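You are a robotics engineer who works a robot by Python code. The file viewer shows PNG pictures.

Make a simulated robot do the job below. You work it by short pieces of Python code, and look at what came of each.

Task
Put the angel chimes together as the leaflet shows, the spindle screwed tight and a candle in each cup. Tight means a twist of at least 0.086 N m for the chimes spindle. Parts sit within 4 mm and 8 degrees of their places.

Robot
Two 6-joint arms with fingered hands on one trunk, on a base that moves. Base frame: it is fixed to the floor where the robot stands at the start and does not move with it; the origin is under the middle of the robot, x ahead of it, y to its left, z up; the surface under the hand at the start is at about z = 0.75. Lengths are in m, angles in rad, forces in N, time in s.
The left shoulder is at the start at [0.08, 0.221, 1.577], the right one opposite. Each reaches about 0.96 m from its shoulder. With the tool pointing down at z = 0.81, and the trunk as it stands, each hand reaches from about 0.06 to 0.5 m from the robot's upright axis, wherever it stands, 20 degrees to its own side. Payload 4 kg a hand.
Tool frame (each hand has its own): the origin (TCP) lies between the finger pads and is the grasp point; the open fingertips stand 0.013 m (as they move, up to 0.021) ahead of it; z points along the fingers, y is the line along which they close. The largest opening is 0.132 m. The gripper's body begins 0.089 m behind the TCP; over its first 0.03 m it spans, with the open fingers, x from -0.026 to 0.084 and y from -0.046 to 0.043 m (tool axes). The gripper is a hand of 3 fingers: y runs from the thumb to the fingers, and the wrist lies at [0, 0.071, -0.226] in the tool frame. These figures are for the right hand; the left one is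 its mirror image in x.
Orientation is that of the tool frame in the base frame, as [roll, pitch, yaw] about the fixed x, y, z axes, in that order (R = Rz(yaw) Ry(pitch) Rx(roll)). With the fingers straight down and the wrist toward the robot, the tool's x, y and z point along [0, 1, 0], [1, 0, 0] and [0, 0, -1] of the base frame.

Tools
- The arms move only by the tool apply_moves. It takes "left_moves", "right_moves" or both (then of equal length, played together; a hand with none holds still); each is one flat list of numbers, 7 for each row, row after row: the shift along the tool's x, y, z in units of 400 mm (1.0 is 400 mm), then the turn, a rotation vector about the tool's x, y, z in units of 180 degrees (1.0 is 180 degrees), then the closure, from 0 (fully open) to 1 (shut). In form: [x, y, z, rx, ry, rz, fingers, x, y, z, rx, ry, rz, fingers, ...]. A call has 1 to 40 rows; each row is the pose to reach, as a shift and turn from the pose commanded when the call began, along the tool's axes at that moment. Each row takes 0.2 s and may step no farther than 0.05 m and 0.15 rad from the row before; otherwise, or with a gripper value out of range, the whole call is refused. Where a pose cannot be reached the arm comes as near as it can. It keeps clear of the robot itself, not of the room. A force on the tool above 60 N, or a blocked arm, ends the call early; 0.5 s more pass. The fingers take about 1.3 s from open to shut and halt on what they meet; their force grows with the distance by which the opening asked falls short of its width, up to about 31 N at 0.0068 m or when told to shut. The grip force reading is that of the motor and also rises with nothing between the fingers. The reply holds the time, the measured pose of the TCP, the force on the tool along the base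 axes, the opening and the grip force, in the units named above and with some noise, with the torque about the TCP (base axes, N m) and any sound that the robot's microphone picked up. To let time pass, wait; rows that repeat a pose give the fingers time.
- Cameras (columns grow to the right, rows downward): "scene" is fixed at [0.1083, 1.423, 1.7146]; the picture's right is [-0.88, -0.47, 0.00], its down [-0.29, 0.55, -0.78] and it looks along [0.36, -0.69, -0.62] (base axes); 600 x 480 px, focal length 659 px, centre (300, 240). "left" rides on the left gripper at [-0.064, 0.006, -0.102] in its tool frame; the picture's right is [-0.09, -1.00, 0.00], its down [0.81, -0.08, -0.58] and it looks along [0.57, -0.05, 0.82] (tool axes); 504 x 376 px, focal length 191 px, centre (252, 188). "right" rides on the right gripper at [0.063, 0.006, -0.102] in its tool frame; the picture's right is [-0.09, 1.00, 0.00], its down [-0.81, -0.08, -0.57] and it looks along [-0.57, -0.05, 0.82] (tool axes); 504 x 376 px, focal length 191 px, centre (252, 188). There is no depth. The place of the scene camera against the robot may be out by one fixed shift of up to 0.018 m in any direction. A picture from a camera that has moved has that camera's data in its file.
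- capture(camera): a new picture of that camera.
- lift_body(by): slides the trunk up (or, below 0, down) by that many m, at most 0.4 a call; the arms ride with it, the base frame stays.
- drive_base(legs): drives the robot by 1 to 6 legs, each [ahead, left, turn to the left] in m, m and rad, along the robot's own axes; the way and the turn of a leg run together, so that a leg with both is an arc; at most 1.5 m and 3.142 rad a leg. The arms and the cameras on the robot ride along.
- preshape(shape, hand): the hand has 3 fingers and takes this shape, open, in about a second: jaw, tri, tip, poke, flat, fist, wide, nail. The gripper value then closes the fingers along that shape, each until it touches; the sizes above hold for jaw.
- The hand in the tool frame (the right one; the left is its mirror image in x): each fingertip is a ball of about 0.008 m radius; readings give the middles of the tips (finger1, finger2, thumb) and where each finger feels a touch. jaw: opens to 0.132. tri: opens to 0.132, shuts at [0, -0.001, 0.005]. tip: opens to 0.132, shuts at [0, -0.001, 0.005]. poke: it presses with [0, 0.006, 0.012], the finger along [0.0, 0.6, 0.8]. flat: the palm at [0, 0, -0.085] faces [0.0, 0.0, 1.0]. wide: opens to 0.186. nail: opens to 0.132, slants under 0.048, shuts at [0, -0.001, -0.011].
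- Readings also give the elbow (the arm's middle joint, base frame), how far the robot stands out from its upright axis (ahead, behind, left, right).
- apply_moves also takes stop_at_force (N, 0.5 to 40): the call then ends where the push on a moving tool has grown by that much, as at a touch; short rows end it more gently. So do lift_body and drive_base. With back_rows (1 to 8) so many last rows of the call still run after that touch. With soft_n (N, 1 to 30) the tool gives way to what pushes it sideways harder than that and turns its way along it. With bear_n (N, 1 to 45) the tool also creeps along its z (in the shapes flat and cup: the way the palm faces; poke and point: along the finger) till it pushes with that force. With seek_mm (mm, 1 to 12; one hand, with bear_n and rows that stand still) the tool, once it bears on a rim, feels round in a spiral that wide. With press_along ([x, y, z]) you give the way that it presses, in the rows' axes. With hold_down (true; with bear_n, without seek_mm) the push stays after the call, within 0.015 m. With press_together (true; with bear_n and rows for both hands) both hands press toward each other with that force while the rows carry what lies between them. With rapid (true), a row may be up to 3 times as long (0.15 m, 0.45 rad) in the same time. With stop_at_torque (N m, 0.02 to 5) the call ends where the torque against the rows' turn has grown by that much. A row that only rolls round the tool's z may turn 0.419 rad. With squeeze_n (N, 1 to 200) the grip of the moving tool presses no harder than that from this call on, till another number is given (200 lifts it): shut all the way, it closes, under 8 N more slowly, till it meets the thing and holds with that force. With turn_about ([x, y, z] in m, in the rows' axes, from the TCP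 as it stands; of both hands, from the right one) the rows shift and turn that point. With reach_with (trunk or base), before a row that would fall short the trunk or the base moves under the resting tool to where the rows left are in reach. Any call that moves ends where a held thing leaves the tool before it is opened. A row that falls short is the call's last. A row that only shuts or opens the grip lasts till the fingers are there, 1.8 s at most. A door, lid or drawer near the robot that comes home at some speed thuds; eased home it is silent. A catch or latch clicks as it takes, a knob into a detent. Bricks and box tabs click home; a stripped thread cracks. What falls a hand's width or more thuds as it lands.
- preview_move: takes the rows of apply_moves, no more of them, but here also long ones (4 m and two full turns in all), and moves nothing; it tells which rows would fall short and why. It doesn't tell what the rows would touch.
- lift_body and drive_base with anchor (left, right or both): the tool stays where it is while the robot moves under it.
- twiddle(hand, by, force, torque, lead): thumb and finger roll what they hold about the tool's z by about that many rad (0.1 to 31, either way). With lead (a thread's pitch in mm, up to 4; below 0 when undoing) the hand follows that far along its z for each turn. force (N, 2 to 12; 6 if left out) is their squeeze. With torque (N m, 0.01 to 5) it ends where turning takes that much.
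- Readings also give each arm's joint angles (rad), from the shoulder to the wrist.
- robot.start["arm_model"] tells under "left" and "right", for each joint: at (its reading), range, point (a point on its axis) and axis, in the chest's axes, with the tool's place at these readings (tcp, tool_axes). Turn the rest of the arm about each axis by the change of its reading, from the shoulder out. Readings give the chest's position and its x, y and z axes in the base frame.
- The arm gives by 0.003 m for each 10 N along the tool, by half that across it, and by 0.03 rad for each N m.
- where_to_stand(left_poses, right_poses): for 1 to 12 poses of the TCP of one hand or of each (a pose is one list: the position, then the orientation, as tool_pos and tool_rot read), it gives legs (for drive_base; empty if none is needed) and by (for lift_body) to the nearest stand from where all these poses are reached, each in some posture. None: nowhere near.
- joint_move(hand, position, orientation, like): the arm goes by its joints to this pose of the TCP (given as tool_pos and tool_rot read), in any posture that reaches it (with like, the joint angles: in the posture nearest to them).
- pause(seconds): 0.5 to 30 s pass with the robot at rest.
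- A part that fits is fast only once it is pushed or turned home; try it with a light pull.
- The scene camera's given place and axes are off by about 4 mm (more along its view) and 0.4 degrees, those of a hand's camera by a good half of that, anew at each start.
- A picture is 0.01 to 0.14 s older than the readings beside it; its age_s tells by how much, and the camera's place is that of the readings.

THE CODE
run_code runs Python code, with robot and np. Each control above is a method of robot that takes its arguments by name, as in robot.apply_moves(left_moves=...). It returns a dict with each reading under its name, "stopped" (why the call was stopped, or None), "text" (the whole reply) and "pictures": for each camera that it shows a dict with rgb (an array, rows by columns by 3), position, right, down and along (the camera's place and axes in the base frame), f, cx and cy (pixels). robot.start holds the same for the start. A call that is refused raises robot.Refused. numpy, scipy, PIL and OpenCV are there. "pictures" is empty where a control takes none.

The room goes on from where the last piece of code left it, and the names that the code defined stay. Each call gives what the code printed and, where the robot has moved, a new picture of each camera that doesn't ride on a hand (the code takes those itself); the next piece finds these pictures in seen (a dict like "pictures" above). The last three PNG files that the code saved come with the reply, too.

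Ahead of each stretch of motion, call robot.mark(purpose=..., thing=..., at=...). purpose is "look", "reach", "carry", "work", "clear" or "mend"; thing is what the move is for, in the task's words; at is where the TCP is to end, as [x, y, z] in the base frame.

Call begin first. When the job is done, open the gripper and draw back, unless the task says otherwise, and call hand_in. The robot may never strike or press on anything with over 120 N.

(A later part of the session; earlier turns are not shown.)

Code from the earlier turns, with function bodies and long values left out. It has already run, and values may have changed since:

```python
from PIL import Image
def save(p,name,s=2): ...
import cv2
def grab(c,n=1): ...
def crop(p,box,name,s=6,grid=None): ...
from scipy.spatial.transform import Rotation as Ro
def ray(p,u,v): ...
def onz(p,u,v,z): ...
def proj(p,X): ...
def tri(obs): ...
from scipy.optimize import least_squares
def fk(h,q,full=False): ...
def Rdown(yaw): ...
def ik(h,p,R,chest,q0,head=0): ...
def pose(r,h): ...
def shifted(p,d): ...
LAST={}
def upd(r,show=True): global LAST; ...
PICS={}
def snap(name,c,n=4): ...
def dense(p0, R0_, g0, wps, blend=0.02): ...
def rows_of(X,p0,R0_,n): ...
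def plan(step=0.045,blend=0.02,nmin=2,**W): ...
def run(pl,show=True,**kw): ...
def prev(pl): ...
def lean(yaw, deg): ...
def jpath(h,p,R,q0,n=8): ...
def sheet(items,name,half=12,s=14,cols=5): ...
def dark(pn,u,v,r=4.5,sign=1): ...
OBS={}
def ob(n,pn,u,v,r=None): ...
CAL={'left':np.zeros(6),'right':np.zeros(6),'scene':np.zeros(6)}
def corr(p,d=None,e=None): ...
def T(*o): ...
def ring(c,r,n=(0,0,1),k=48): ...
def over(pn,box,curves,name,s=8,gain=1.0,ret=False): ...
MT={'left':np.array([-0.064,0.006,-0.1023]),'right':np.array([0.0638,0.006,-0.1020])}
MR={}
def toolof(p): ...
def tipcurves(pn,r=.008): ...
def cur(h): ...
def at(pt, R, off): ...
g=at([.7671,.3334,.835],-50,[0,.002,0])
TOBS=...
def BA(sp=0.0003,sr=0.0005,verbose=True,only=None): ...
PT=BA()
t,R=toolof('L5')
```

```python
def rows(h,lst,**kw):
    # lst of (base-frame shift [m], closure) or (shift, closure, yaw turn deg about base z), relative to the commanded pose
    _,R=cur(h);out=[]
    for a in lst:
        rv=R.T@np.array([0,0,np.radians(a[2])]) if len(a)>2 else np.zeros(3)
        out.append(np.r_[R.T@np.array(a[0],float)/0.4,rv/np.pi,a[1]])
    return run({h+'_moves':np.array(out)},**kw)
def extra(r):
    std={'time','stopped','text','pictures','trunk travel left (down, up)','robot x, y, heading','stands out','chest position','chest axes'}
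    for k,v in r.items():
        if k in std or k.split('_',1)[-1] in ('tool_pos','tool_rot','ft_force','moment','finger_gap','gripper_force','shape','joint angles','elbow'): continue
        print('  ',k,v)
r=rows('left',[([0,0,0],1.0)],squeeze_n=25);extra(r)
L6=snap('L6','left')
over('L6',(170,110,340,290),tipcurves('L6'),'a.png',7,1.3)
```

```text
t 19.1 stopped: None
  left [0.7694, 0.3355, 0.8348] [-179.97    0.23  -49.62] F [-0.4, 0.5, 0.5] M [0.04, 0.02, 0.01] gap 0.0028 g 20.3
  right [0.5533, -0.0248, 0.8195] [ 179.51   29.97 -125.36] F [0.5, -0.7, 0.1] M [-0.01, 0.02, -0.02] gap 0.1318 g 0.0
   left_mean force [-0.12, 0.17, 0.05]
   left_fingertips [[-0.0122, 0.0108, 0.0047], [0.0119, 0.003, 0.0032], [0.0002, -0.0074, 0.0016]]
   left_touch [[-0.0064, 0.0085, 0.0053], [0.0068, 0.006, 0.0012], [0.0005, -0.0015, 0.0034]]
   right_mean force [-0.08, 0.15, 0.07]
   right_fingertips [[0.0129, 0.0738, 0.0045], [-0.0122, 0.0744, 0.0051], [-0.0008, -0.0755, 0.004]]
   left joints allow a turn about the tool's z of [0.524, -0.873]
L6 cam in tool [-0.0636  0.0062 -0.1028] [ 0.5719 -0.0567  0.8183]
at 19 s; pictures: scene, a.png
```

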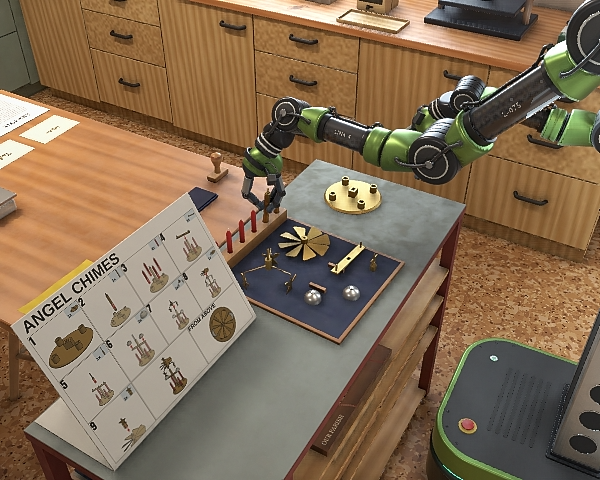

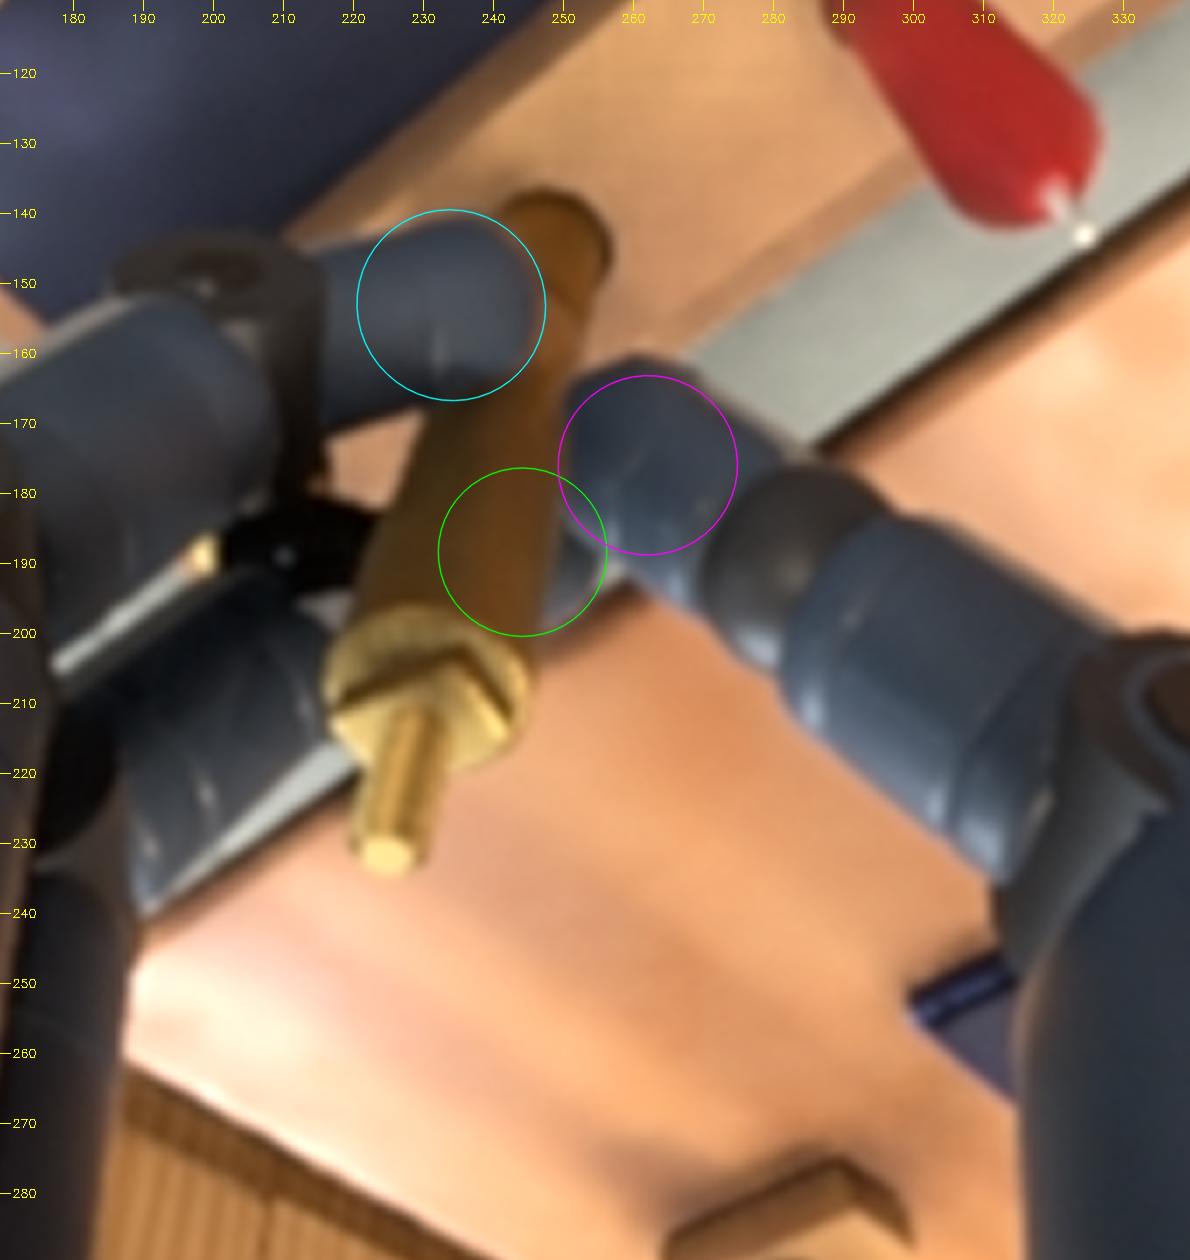

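```python
t,R=toolof('L6')
top=onz(corr('L6'),225,232,.8808);sh=onz(corr('L6'),230.3,207.7,.8675);print(R.T@(top-t),R.T@(sh-t))
ax=top-np.array([.767,.3345,.785]);ax/=np.linalg.norm(ax);print(ax)
robot.mark(purpose='carry',thing='chimes post',at=[0.644,0.096,0.83])
r=rows('left',[(ax*d,1.0) for d in np.linspace(0.005,0.05,10)],stop_at_force=8);extra(r)
L7=snap('L7','left');R4=snap('R4','right');S4=snap('S4','scene',6)
over('L7',(170,90,340,270),tipcurves('L7'),'a.png',7,1.3);crop(S4,(235,150,305,230),'b.png',13,5);crop(R4,(245,220,315,320),'c.png',11,5)
```

```text
[-0.0002  0.0103 -0.0457] [-0.002   0.0094 -0.0324]
[-0.0554 -0.0611  0.9966]
t 22.1 stopped: None
  left [0.7667, 0.3333, 0.8848] [-179.85    0.11  -49.62] F [0.2, 0.6, -1.1] M [0.0, 0.01, -0.03] gap 0.0015 g 25.1
  right [0.5533, -0.0249, 0.8195] [ 179.51   29.97 -125.36] F [0.4, -0.7, 0.5] M [-0.03, -0.01, -0.03] gap 0.1318 g 0.1
   left_fingertips [[-0.0121, 0.0103, 0.0061], [0.0114, -0.0008, 0.0008], [-0.0004, -0.0036, 0.001]]
   left_touch [[-0.0079, 0.0115, 0.0041], [0.0059, 0.0046, -0.002], [0.0007, 0.0015, 0.0019]]
   right_fingertips [[0.0129, 0.0738, 0.0045], [-0.0122, 0.0744, 0.0051], [-0.0008, -0.0755, 0.004]]
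   left joints allow a turn about the tool's z of [0.524, -1.396]
L7 cam in tool [-0.0625  0.0077 -0.1018] [ 0.5721 -0.055   0.8183]
R4 cam in tool [ 0.0636  0.006  -0.1039] [-0.5721 -0.0541  0.8184]
at 22 s; pictures: scene, a.png, b.png, c.png
```

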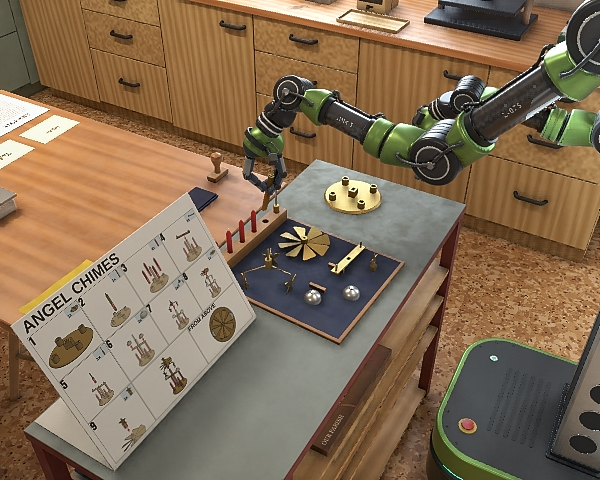

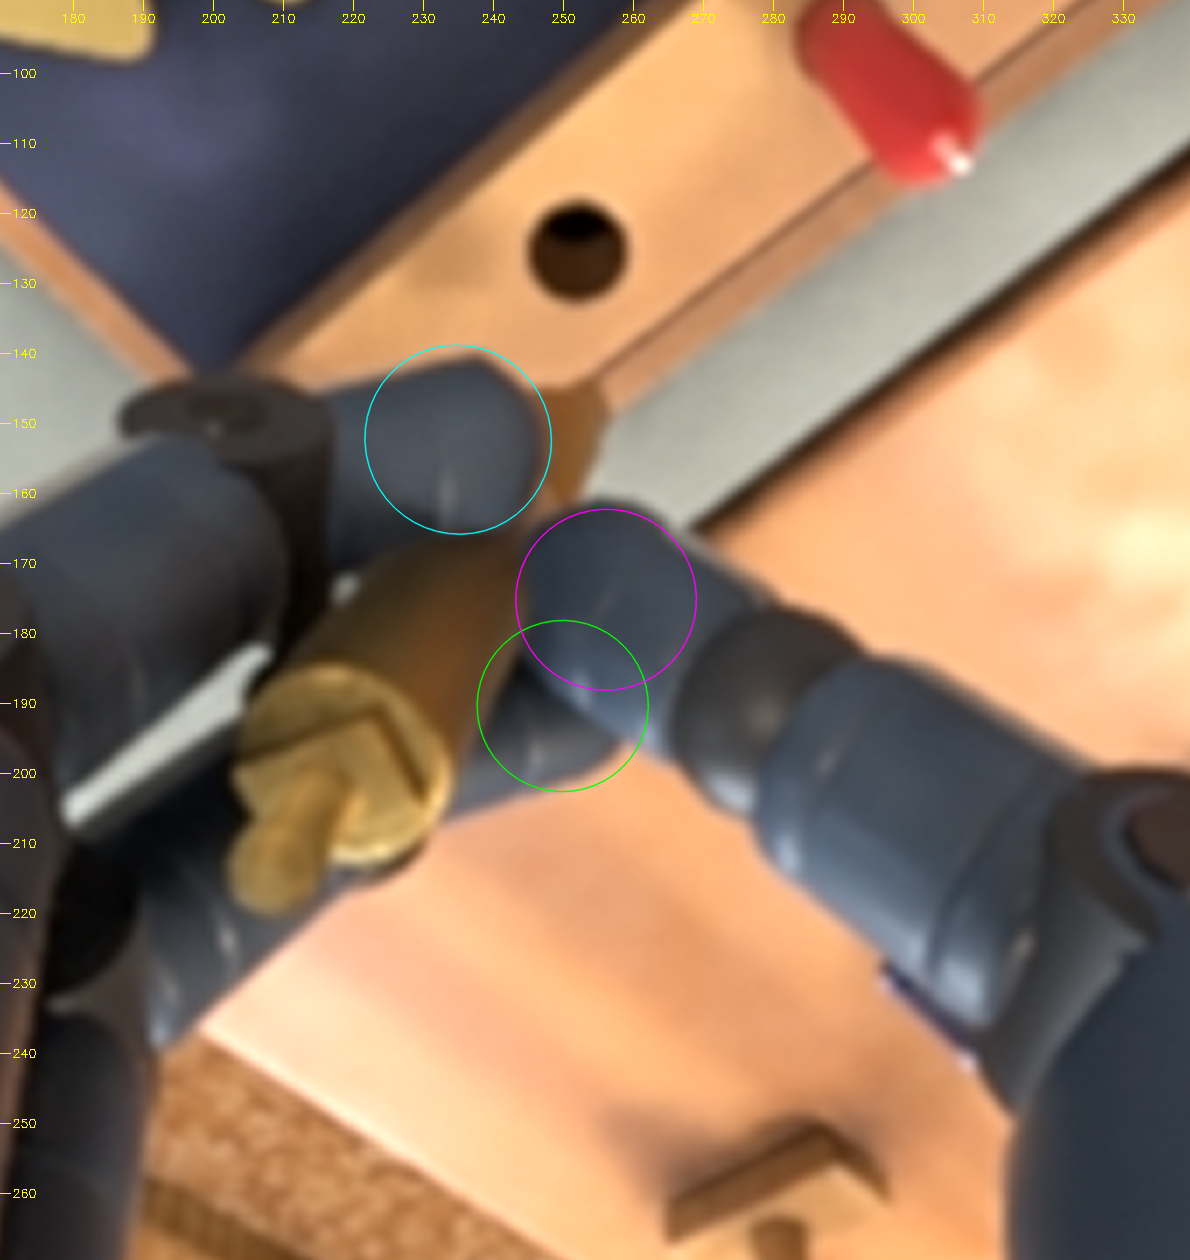

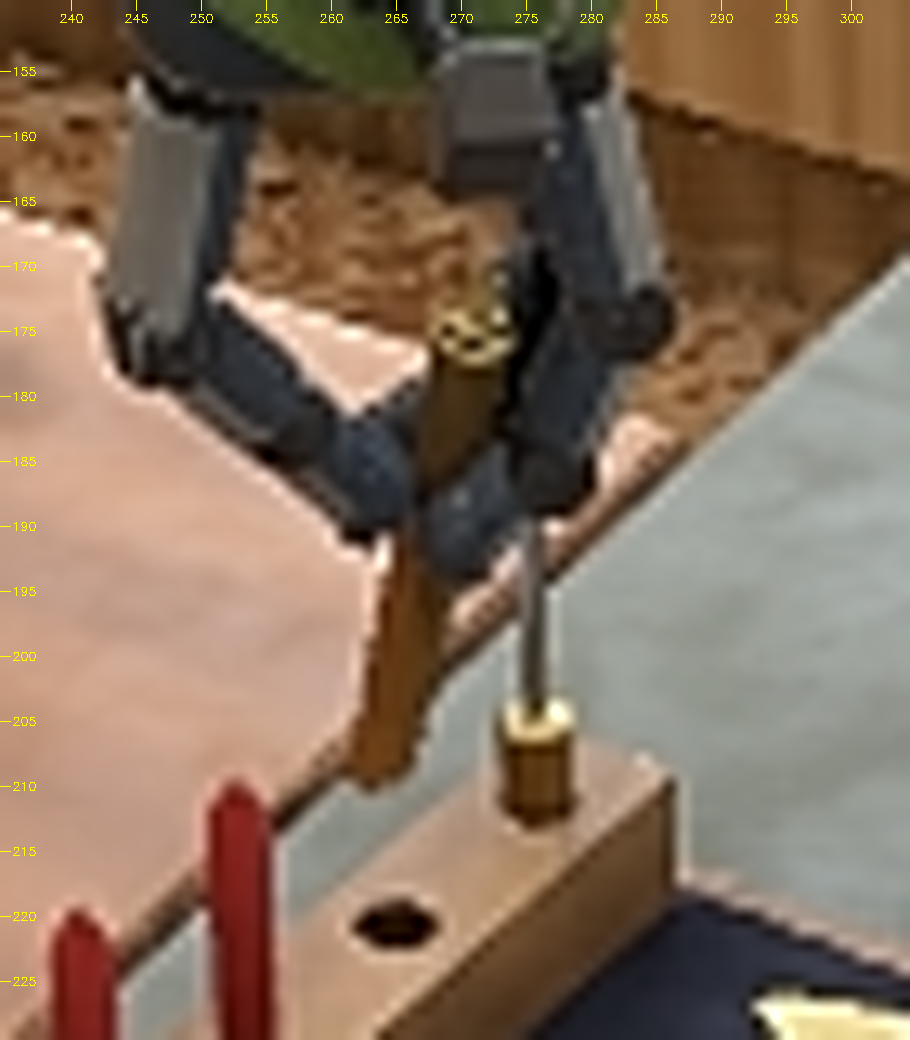

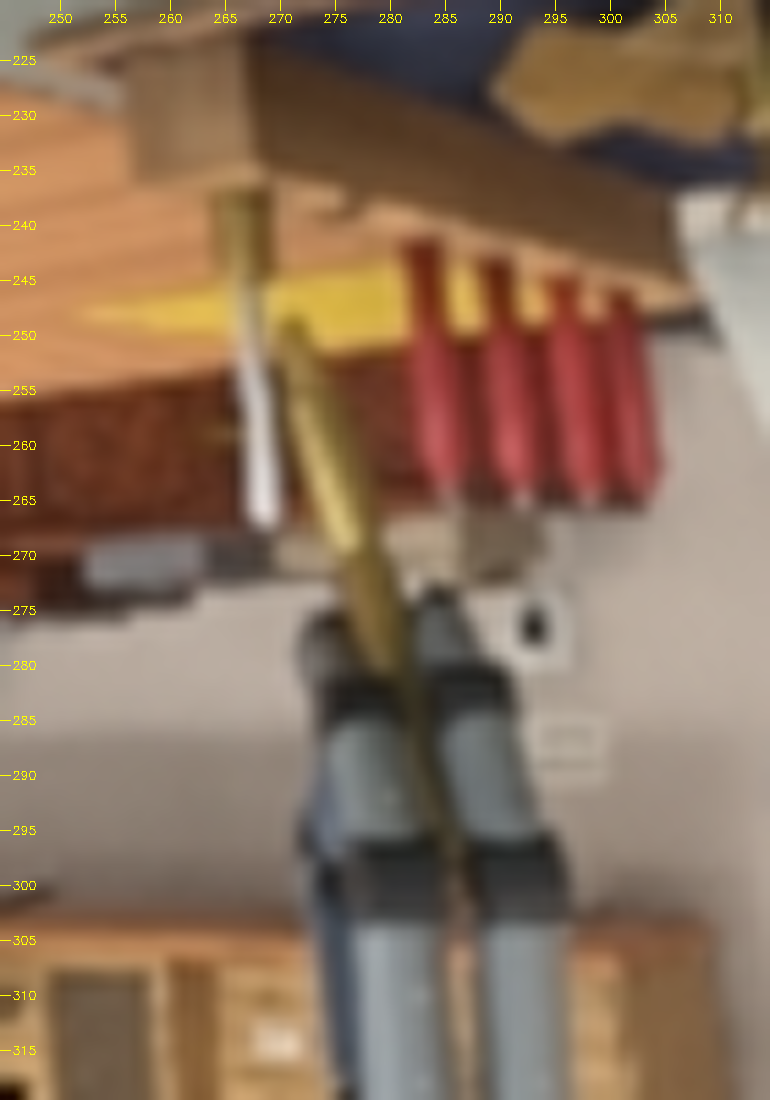

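```python
t,R=toolof('L7')
lo,e=T(('L7',250.5,146.5),('S4',263.8,209.0),('R4',271,248.7));print(lo,e,R.T@(lo-t))
sh,e=T(('L7',218.5,199),('S4',270.9,175.0));print(sh,e,R.T@(sh-t))
print(np.linalg.norm(sh-lo),(sh-lo)/np.linalg.norm(sh-lo))
a=(sh-lo)/np.linalg.norm(sh-lo)
def rod(lo,a,secs):
    return [ring(lo+a*s,r,a) for s,r in secs]+[np.array([lo,lo+a*secs[-1][0]])]
L=np.linalg.norm(sh-lo)
cv=rod(lo,a,[(0,.005),(.02,.0067),(.06,.0067),(L,.0067),(L+.0135,.0025)])
i1=over('L7',(195,130,275,230),cv,'',10,1.3,True);i2=over('S4',(250,165,290,215),cv,'',20,1.2,True);i3=over('R4',(255,240,295,290),cv,'',20,1.2,True)
Image.fromarray(np.hstack([i1,i2,i3])).save('a.png')
print('hole',onz(corr('L7'),*dark('L7',252,125.5,9),.7895))
```

```text
[0.7761 0.3226 0.8122] [[0.5, 1.5], [0.2, 0.3], [0.3, 0.0]] [ 0.0131 -0.0016  0.072 ]
[0.7486 0.3311 0.9224] [[1.2, 0.2], [0.2, -0.0]] [-0.0115  0.0135 -0.0382]
0.11389679850579022 [-0.2413  0.0741  0.9676]
hole [0.7664 0.3336 0.7895]
at 22 s; pictures: none, as the robot has not moved
```

View /workdir/runs/start0/a.png

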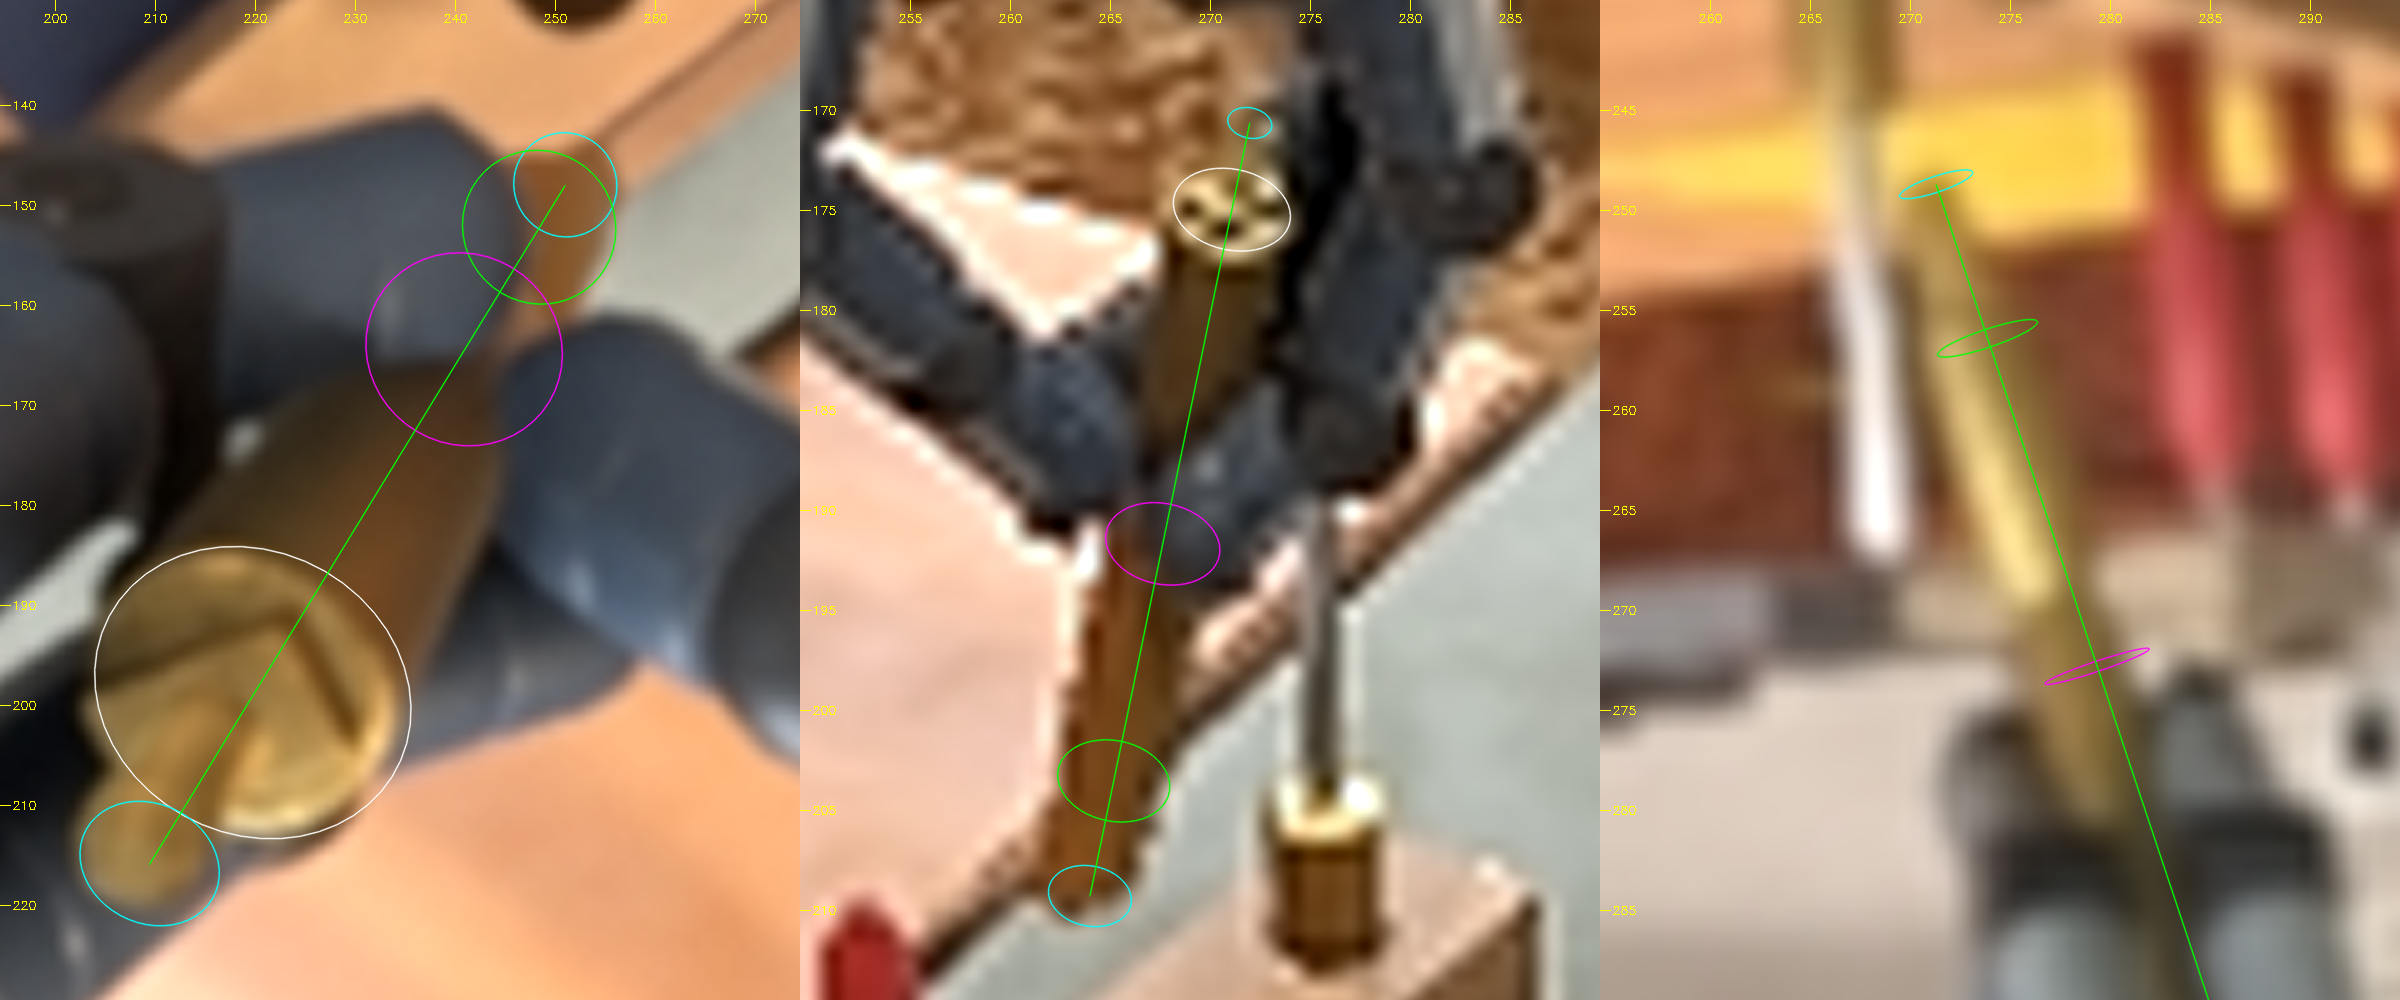

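```python
def onplane(p,u,v,c,n):
    o,d=ray(p,u,v);return o+d*((c-o)@n)/(d@n)
def align(a,b):
    a=a/np.linalg.norm(a);b=np.array(b,float)/np.linalg.norm(b);c=np.cross(a,b);s=np.linalg.norm(c)
    return Ro.from_rotvec(c/max(s,1e-12)*np.arctan2(s,a@b)).as_matrix()
t,R=toolof('L7')
o,d=ray(corr('L7'),218.5,199);sh2=min((o+d*s for s in np.arange(.06,.11,.0002)),key=lambda X:abs(np.linalg.norm(X-lo)-.1095))
a=(sh2-lo)/np.linalg.norm(sh2-lo);print(R.T@(sh2-t),a,proj(corr('R4'),lo+a*.06),proj(corr('S4'),sh2))
A=align(a,[0,0,1])
c3=[A@onplane(corr('L7'),u,v,sh2,a) for u,v in [(205,198.5),(223,191.5),(230.5,204)]]
print('square az',np.degrees(np.arctan2(*(c3[1]-c3[0])[1::-1])),np.degrees(np.arctan2(*(c3[2]-c3[1])[1::-1]))+90)
LOT=R.T@(lo-t)
Rn=Ro.from_euler('z',-4,degrees=True).as_matrix()@A@R
robot.mark(purpose='mend',thing='chimes post',at=at([.7667,.334,.759],Rn,LOT).tolist())
pl=plan(left=[(at([.7667,.334,.799],Rn,LOT),Rn)],step=0.025);r=prev(pl)
if 'every row' in r['text']:
    r=run(pl);extra(r)
    L8=snap('L8','left');R5=snap('R5','right');S5=snap('S5','scene',6)
    t,R=toolof('L8');cv=rod(t+R@LOT,R@toolof('L7')[1].T@a,[(0,.005),(.02,.0067),(.06,.0067),(.1095,.0067),(.123,.0025)])+[ring([.7667,.334,.7895],.0075)]
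    def trio(lp,sp,rp,c,cv,name='a.png',hl=(40,50),hs=(14,18),hr=(14,18),gain=1.25):
        ims=[]
        for pn,hh in [(lp,hl),(sp,hs),(rp,hr)]:
            if pn is None: continue
            u,v=proj(corr(pn),c).round().astype(int);s=900//(2*hh[1]);im=over(pn,(u-hh[0],v-hh[1],u+hh[0],v+hh[1]),cv,'',s,gain,True)
            ims.append(np.pad(im,((0,900-im.shape[0]),(0,4),(0,0))))
        Image.fromarray(np.hstack(ims)).save(name)
    trio('L8','S5','R5',t+R@LOT+[0,0,.035],cv,hl=(35,55),hs=(12,24),hr=(12,24))
```

```text
[-0.0083  0.0146 -0.0342] [-0.2394  0.0488  0.9697] [278.9854 272.8844] [271.3367 175.6599]
square az 71.38865158343141 73.84970849840336
[5] every row is in reach
left fingertips at the last pose, as now bent (base frame): [[0.759, 0.344, 0.869], [0.783, 0.331, 0.868], [0.778, 0.342, 0.87]]
t 23.7 stopped: None
  left [0.7762, 0.3406, 0.8725] [171.14  11.34 -54.95] F [0.3, 0.5, -0.7] M [0.03, -0.01, 0.03] gap 0.0015 g 25.2
  right [0.5533, -0.0249, 0.8196] [ 179.51   29.97 -125.36] F [0.6, -0.1, -0.3] M [-0.01, 0.02, 0.0] gap 0.1318 g 0.1
   left_fingertips [[-0.0121, 0.0103, 0.0061], [0.0114, -0.0008, 0.0008], [-0.0004, -0.0036, 0.001]]
   left_touch [[-0.0072, 0.0111, 0.0047], [0.005, 0.0049, -0.0026], [0.0011, 0.0011, 0.0022]]
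   right_fingertips [[0.0129, 0.0738, 0.0045], [-0.0122, 0.0744, 0.0051], [-0.0008, -0.0755, 0.004]]
   left joints allow a turn about the tool's z of [0.524, -0.349]
L8 cam in tool [-0.0621  0.0077 -0.1018] [ 0.5732 -0.0534  0.8177]
R5 cam in tool [ 0.0636  0.006  -0.1039] [-0.5722 -0.0541  0.8184]
at 24 s; pictures: scene, a.png
```

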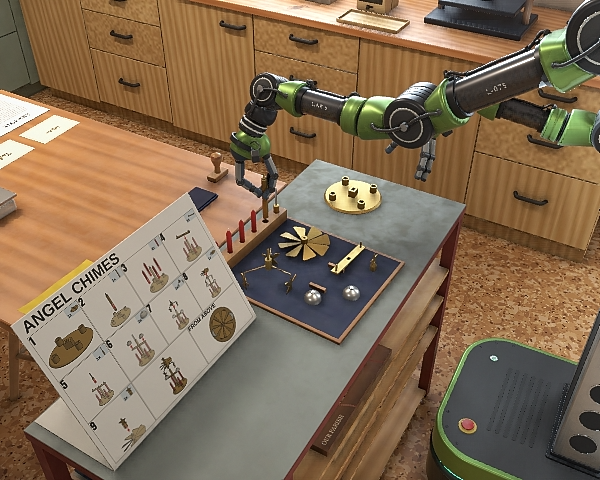

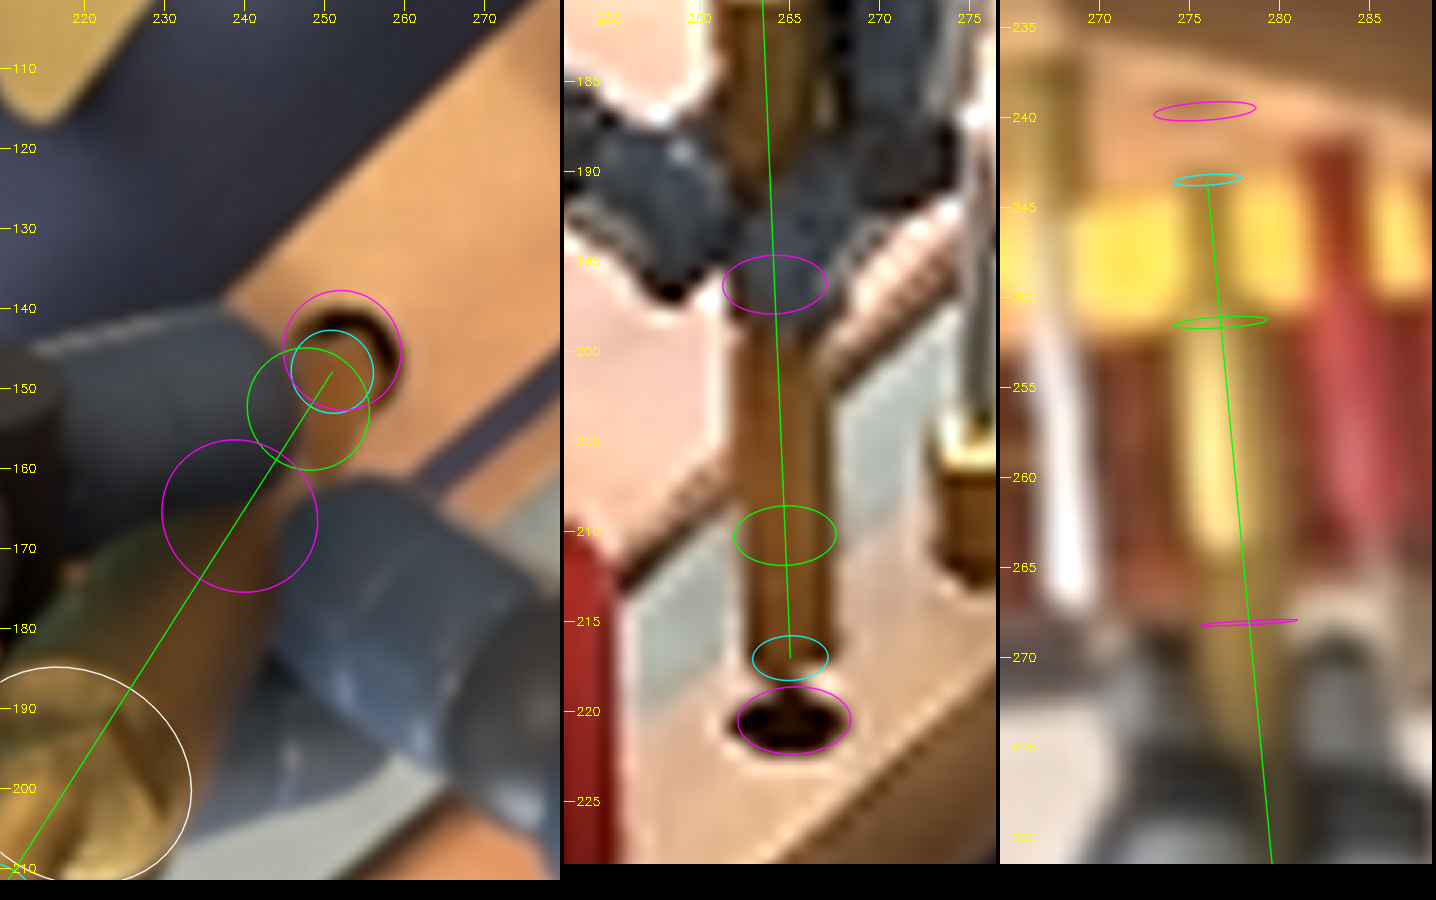

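```python
r=rows('left',[([.0004,-.0005,-d],1.0) for d in np.linspace(0.005,0.042,9)],stop_at_force=4);extra(r)
print(cur('left')[0]+cur('left')[1]@LOT)
L9=snap('L9','left');over('L9',(170,110,340,290),tipcurves('L9'),'a.png',6,1.3)
```

```text
t 26.4 stopped: stopped in row 9 (left hand): the force on the tool changed by as much as was asked; the commanded pose now lies on the row's line, as far along as the tool got
  left [0.7782, 0.3383, 0.8307] [171.14  11.34 -54.95] F [-1.3, -1.2, 0.8] M [-0.02, 0.01, 0.0] gap 0.0016 g 25.4
  right [0.5535, -0.0249, 0.8195] [ 179.51   29.97 -125.36] F [-1.2, -0.1, -1.0] M [-0.04, -0.01, -0.04] gap 0.1318 g 0.1
   left_fingertips [[-0.0121, 0.0103, 0.0061], [0.0114, -0.0008, 0.0008], [-0.0004, -0.0036, 0.001]]
   left_touch [[-0.0071, 0.0111, 0.0038], [0.0058, 0.0049, -0.0014], [0.0004, 0.0012, 0.0017]]
   right_fingertips [[0.0129, 0.0738, 0.0045], [-0.0122, 0.0744, 0.0051], [-0.0008, -0.0755, 0.004]]
   left joints allow a turn about the tool's z of [0.524, 0.0]
   stopped in row 9 (left hand) the force on the tool changed by as much as was asked; the commanded pose now lies on the row's line, as far along as the tool got
[0.7684 0.3347 0.7594]
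L9 cam in tool [-0.0656  0.0065 -0.1031] [ 0.5731 -0.0533  0.8178]
at 26 s; pictures: scene, a.png
```

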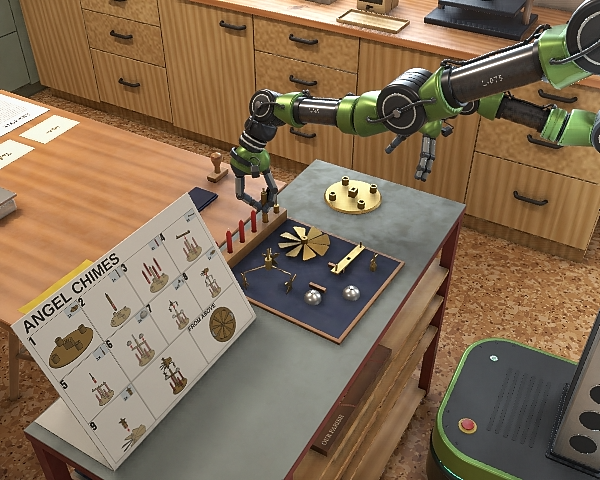

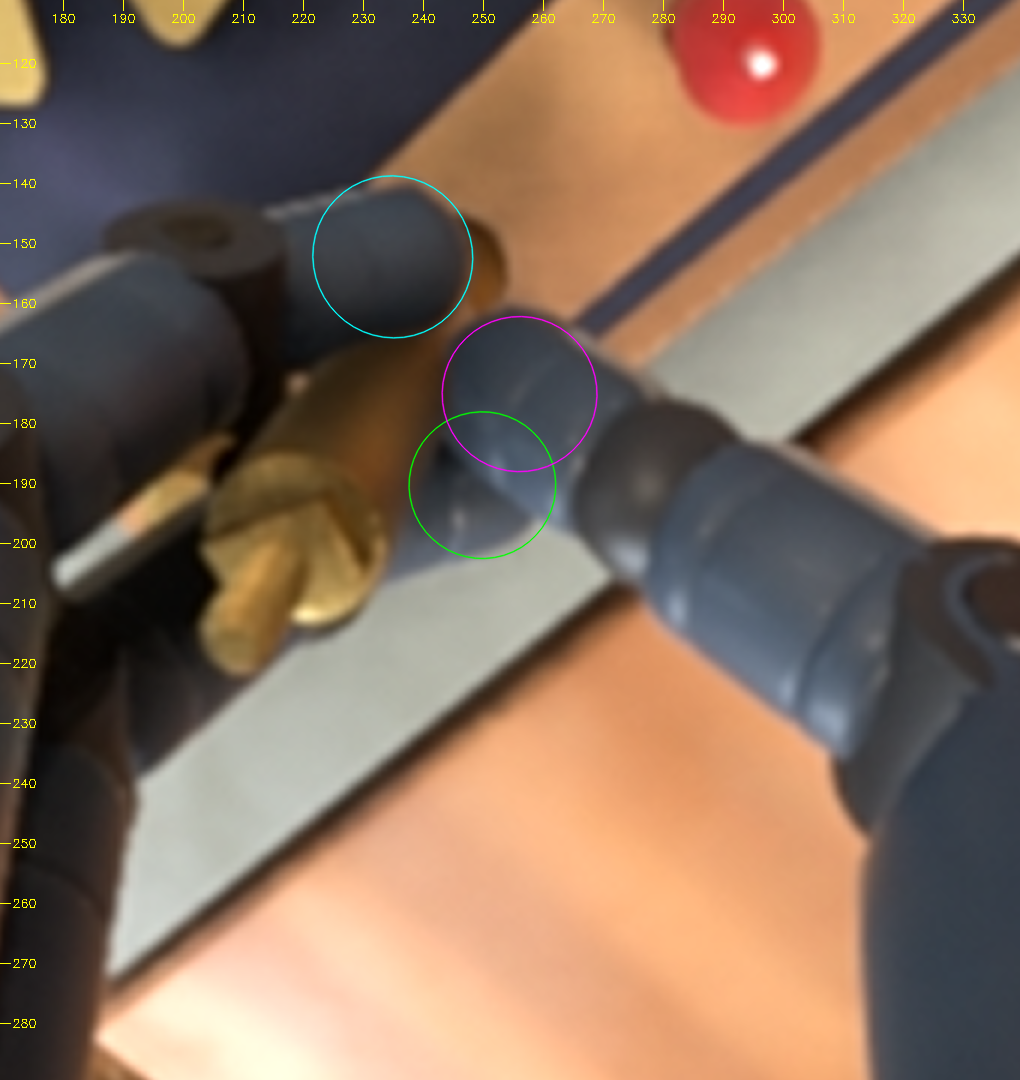

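```python
r=rows('left',[([0,0,0],0.77)]);extra(r)
PIN=np.array([-.0063,0.0005,0])
g=at([.7672,.3341,.835],-60,PIN)
robot.mark(purpose='mend',thing='chimes post',at=g.tolist())
run(plan(left=[(g,-60,0.77)],step=0.025))
print(cur('left')[0],g,LAST['left_fingertips'])
L10=snap('L10','left');S6=snap('S6','scene',4)
over('L10',(170,110,340,290),tipcurves('L10')+[ring([.7672,.3341,z],.0067) for z in (.7895,.83,.8675)]+[ring([.7672,.3341,.881],.0025)],'a.png',7,1.3)
```

```text
t 27.8 stopped: None
  left [0.7781, 0.3381, 0.8307] [171.43  11.12 -54.77] F [3.5, -0.3, -1.5] M [-0.01, -0.18, 0.07] gap 0.0342 g 0.1
  right [0.5529, -0.0263, 0.8209] [ 179.51   29.97 -125.36] F [-0.1, -0.8, -1.2] M [-0.01, -0.01, 0.02] gap 0.1318 g 0.0
   left_mean force [1.7, 0.82, -0.57]
   left_fingertips [[-0.0128, 0.0322, 0.0057], [0.012, 0.0213, 0.0052], [-0.0003, -0.0241, 0.0037]]
   left_touch [[-0.0074, 0.0322, 0.0042], [0.0066, 0.0279, 0.0059], None]
   right_mean force [0.0, 0.08, -0.2]
   right_fingertips [[0.0129, 0.0738, 0.0045], [-0.0122, 0.0744, 0.0051], [-0.0008, -0.0755, 0.004]]
   left joints allow a turn about the tool's z of [0.524, 0.0]
t 29.5 stopped: None
  left [0.768, 0.3296, 0.8363] [179.74  -0.06 -59.87] F [0.4, -0.2, -0.6] M [0.0, 0.02, 0.01] gap 0.0297 g 0.0
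  right [0.5527, -0.0263, 0.8209] [ 179.51   29.97 -125.36] F [0.5, 0.4, 0.5] M [0.01, 0.01, 0.01] gap 0.1318 g 0.0
[0.7683 0.3296 0.8375] [0.7708 0.3289 0.835 ] [[-0.0123, 0.0219, 0.0048], [0.0125, 0.0239, 0.0057], [-0.0003, -0.0241, 0.0037]]
L10 cam in tool [-0.0636  0.0059 -0.1036] [ 0.572  -0.0552  0.8184]
at 29 s; pictures: scene, a.png
```

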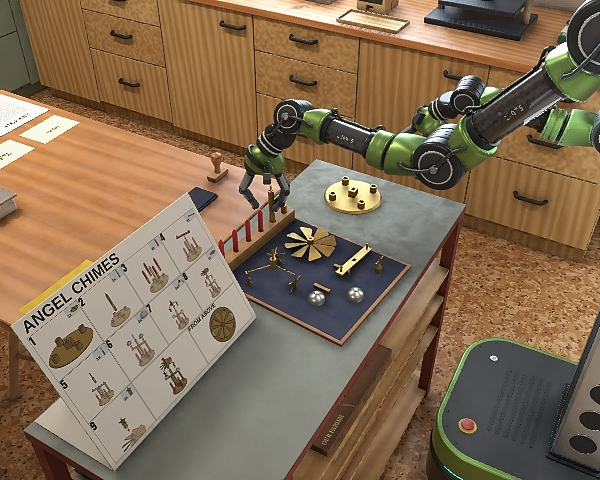

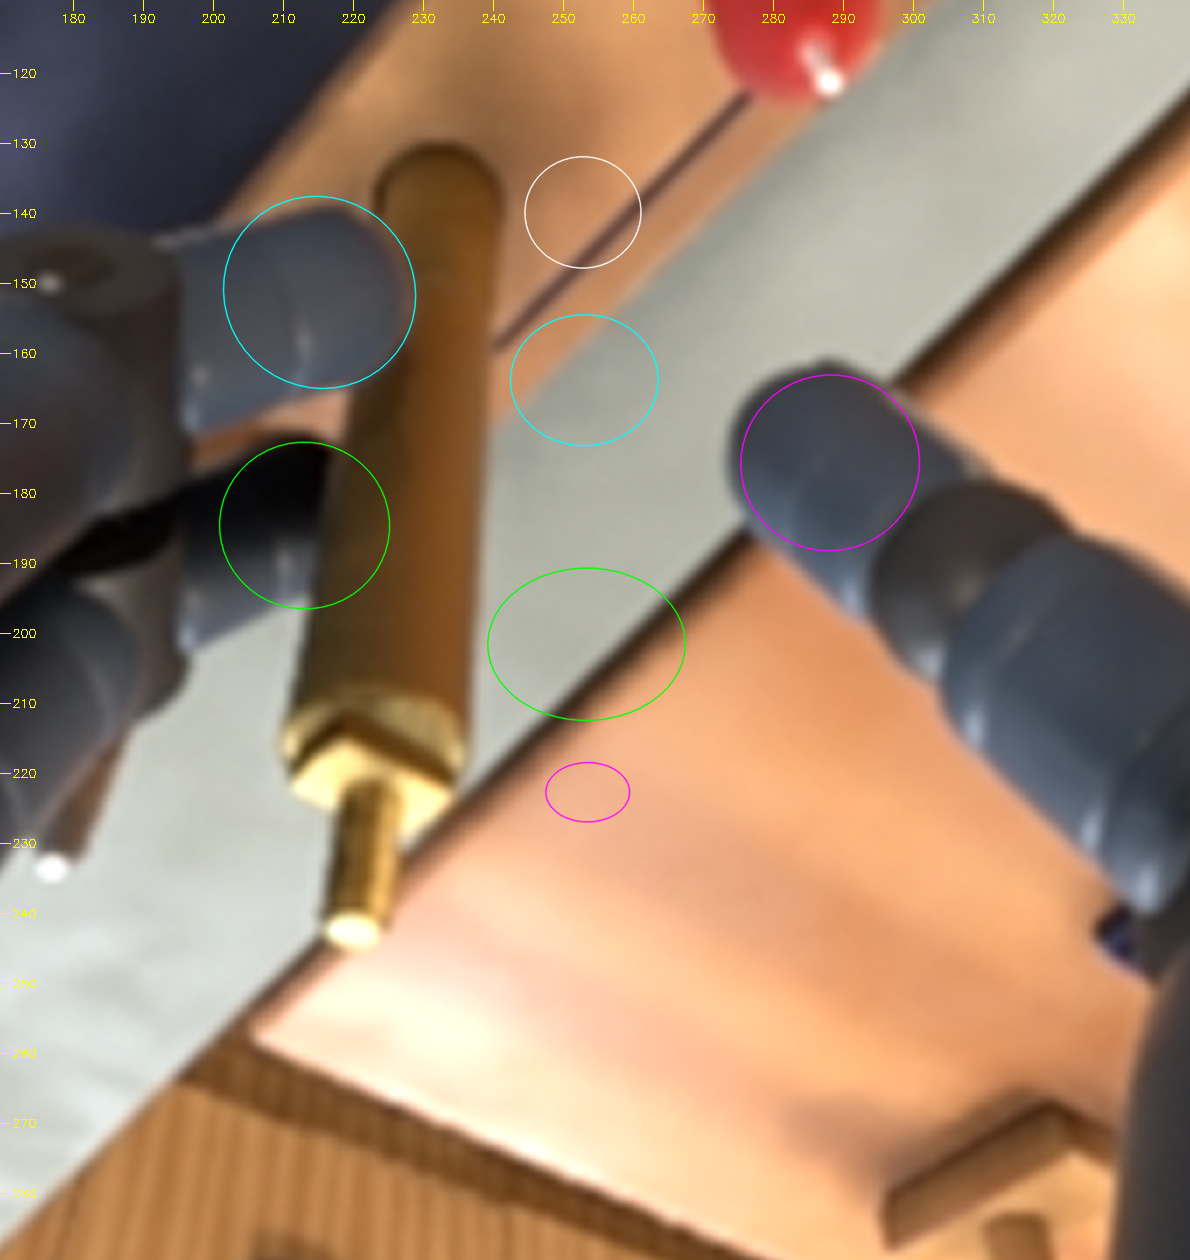

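```python
L10=snap('L10','left',6);S6=snap('S6','scene',8);R6=snap('R6','right',6)
c=corr('L10');t,R=toolof('L10')
hole=onz(c,232.3,139,.7895);tip=onz(c,220,242.3,.8808);sh=onz(c,223,216.5,.8675)
print('hole',hole,R.T@(hole-t));print('tip',tip,R.T@(tip-t));print('sh',sh,R.T@(sh-t))
c3=[onz(c,u,v,.8700) for u,v in [(211.3,221),(218.6,215.7),(233.8,223.2)]]
print('square az',np.degrees(np.arctan2(*(c3[1]-c3[0])[1::-1])),np.degrees(np.arctan2(*(c3[2]-c3[1])[1::-1])))
print('spindle tip',onz(c,177,233.7,.8564),'wick',onz(c,288,121.3,.853))
cv=[ring(hole,.0075),ring(sh,.0067),ring(tip,.0025)]
trio('L10','S6','R6',hole+[0,0,.04],cv,hl=(35,70),hs=(14,24),hr=(14,24))
crop(S6,(200,170,420,350),'b.png',7,10)
print(LAST['left_joint angles'])
```

```text
L10 cam in tool [-0.0636  0.0059 -0.1036] [ 0.572  -0.0552  0.8184]
R6 cam in tool [ 0.0631  0.0063 -0.1019] [-0.5722 -0.054   0.8184]
hole [0.7533 0.3252 0.7895] [-0.0037  0.0151  0.0481]
tip [0.7622 0.3148 0.8808] [ 0.0097  0.0128 -0.0433]
sh [0.7603 0.3175 0.8675] [ 0.0064  0.013  -0.0299]
square az 77.63356063555345 -0.4546888486397318
spindle tip [0.7487 0.2777 0.8564] wick [0.76   0.3701 0.853 ]
[-0.093, 0.55, 0.0, 1.091, -0.435, -1.082, -2.428]
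at 29 s; pictures: a.png, b.png
```

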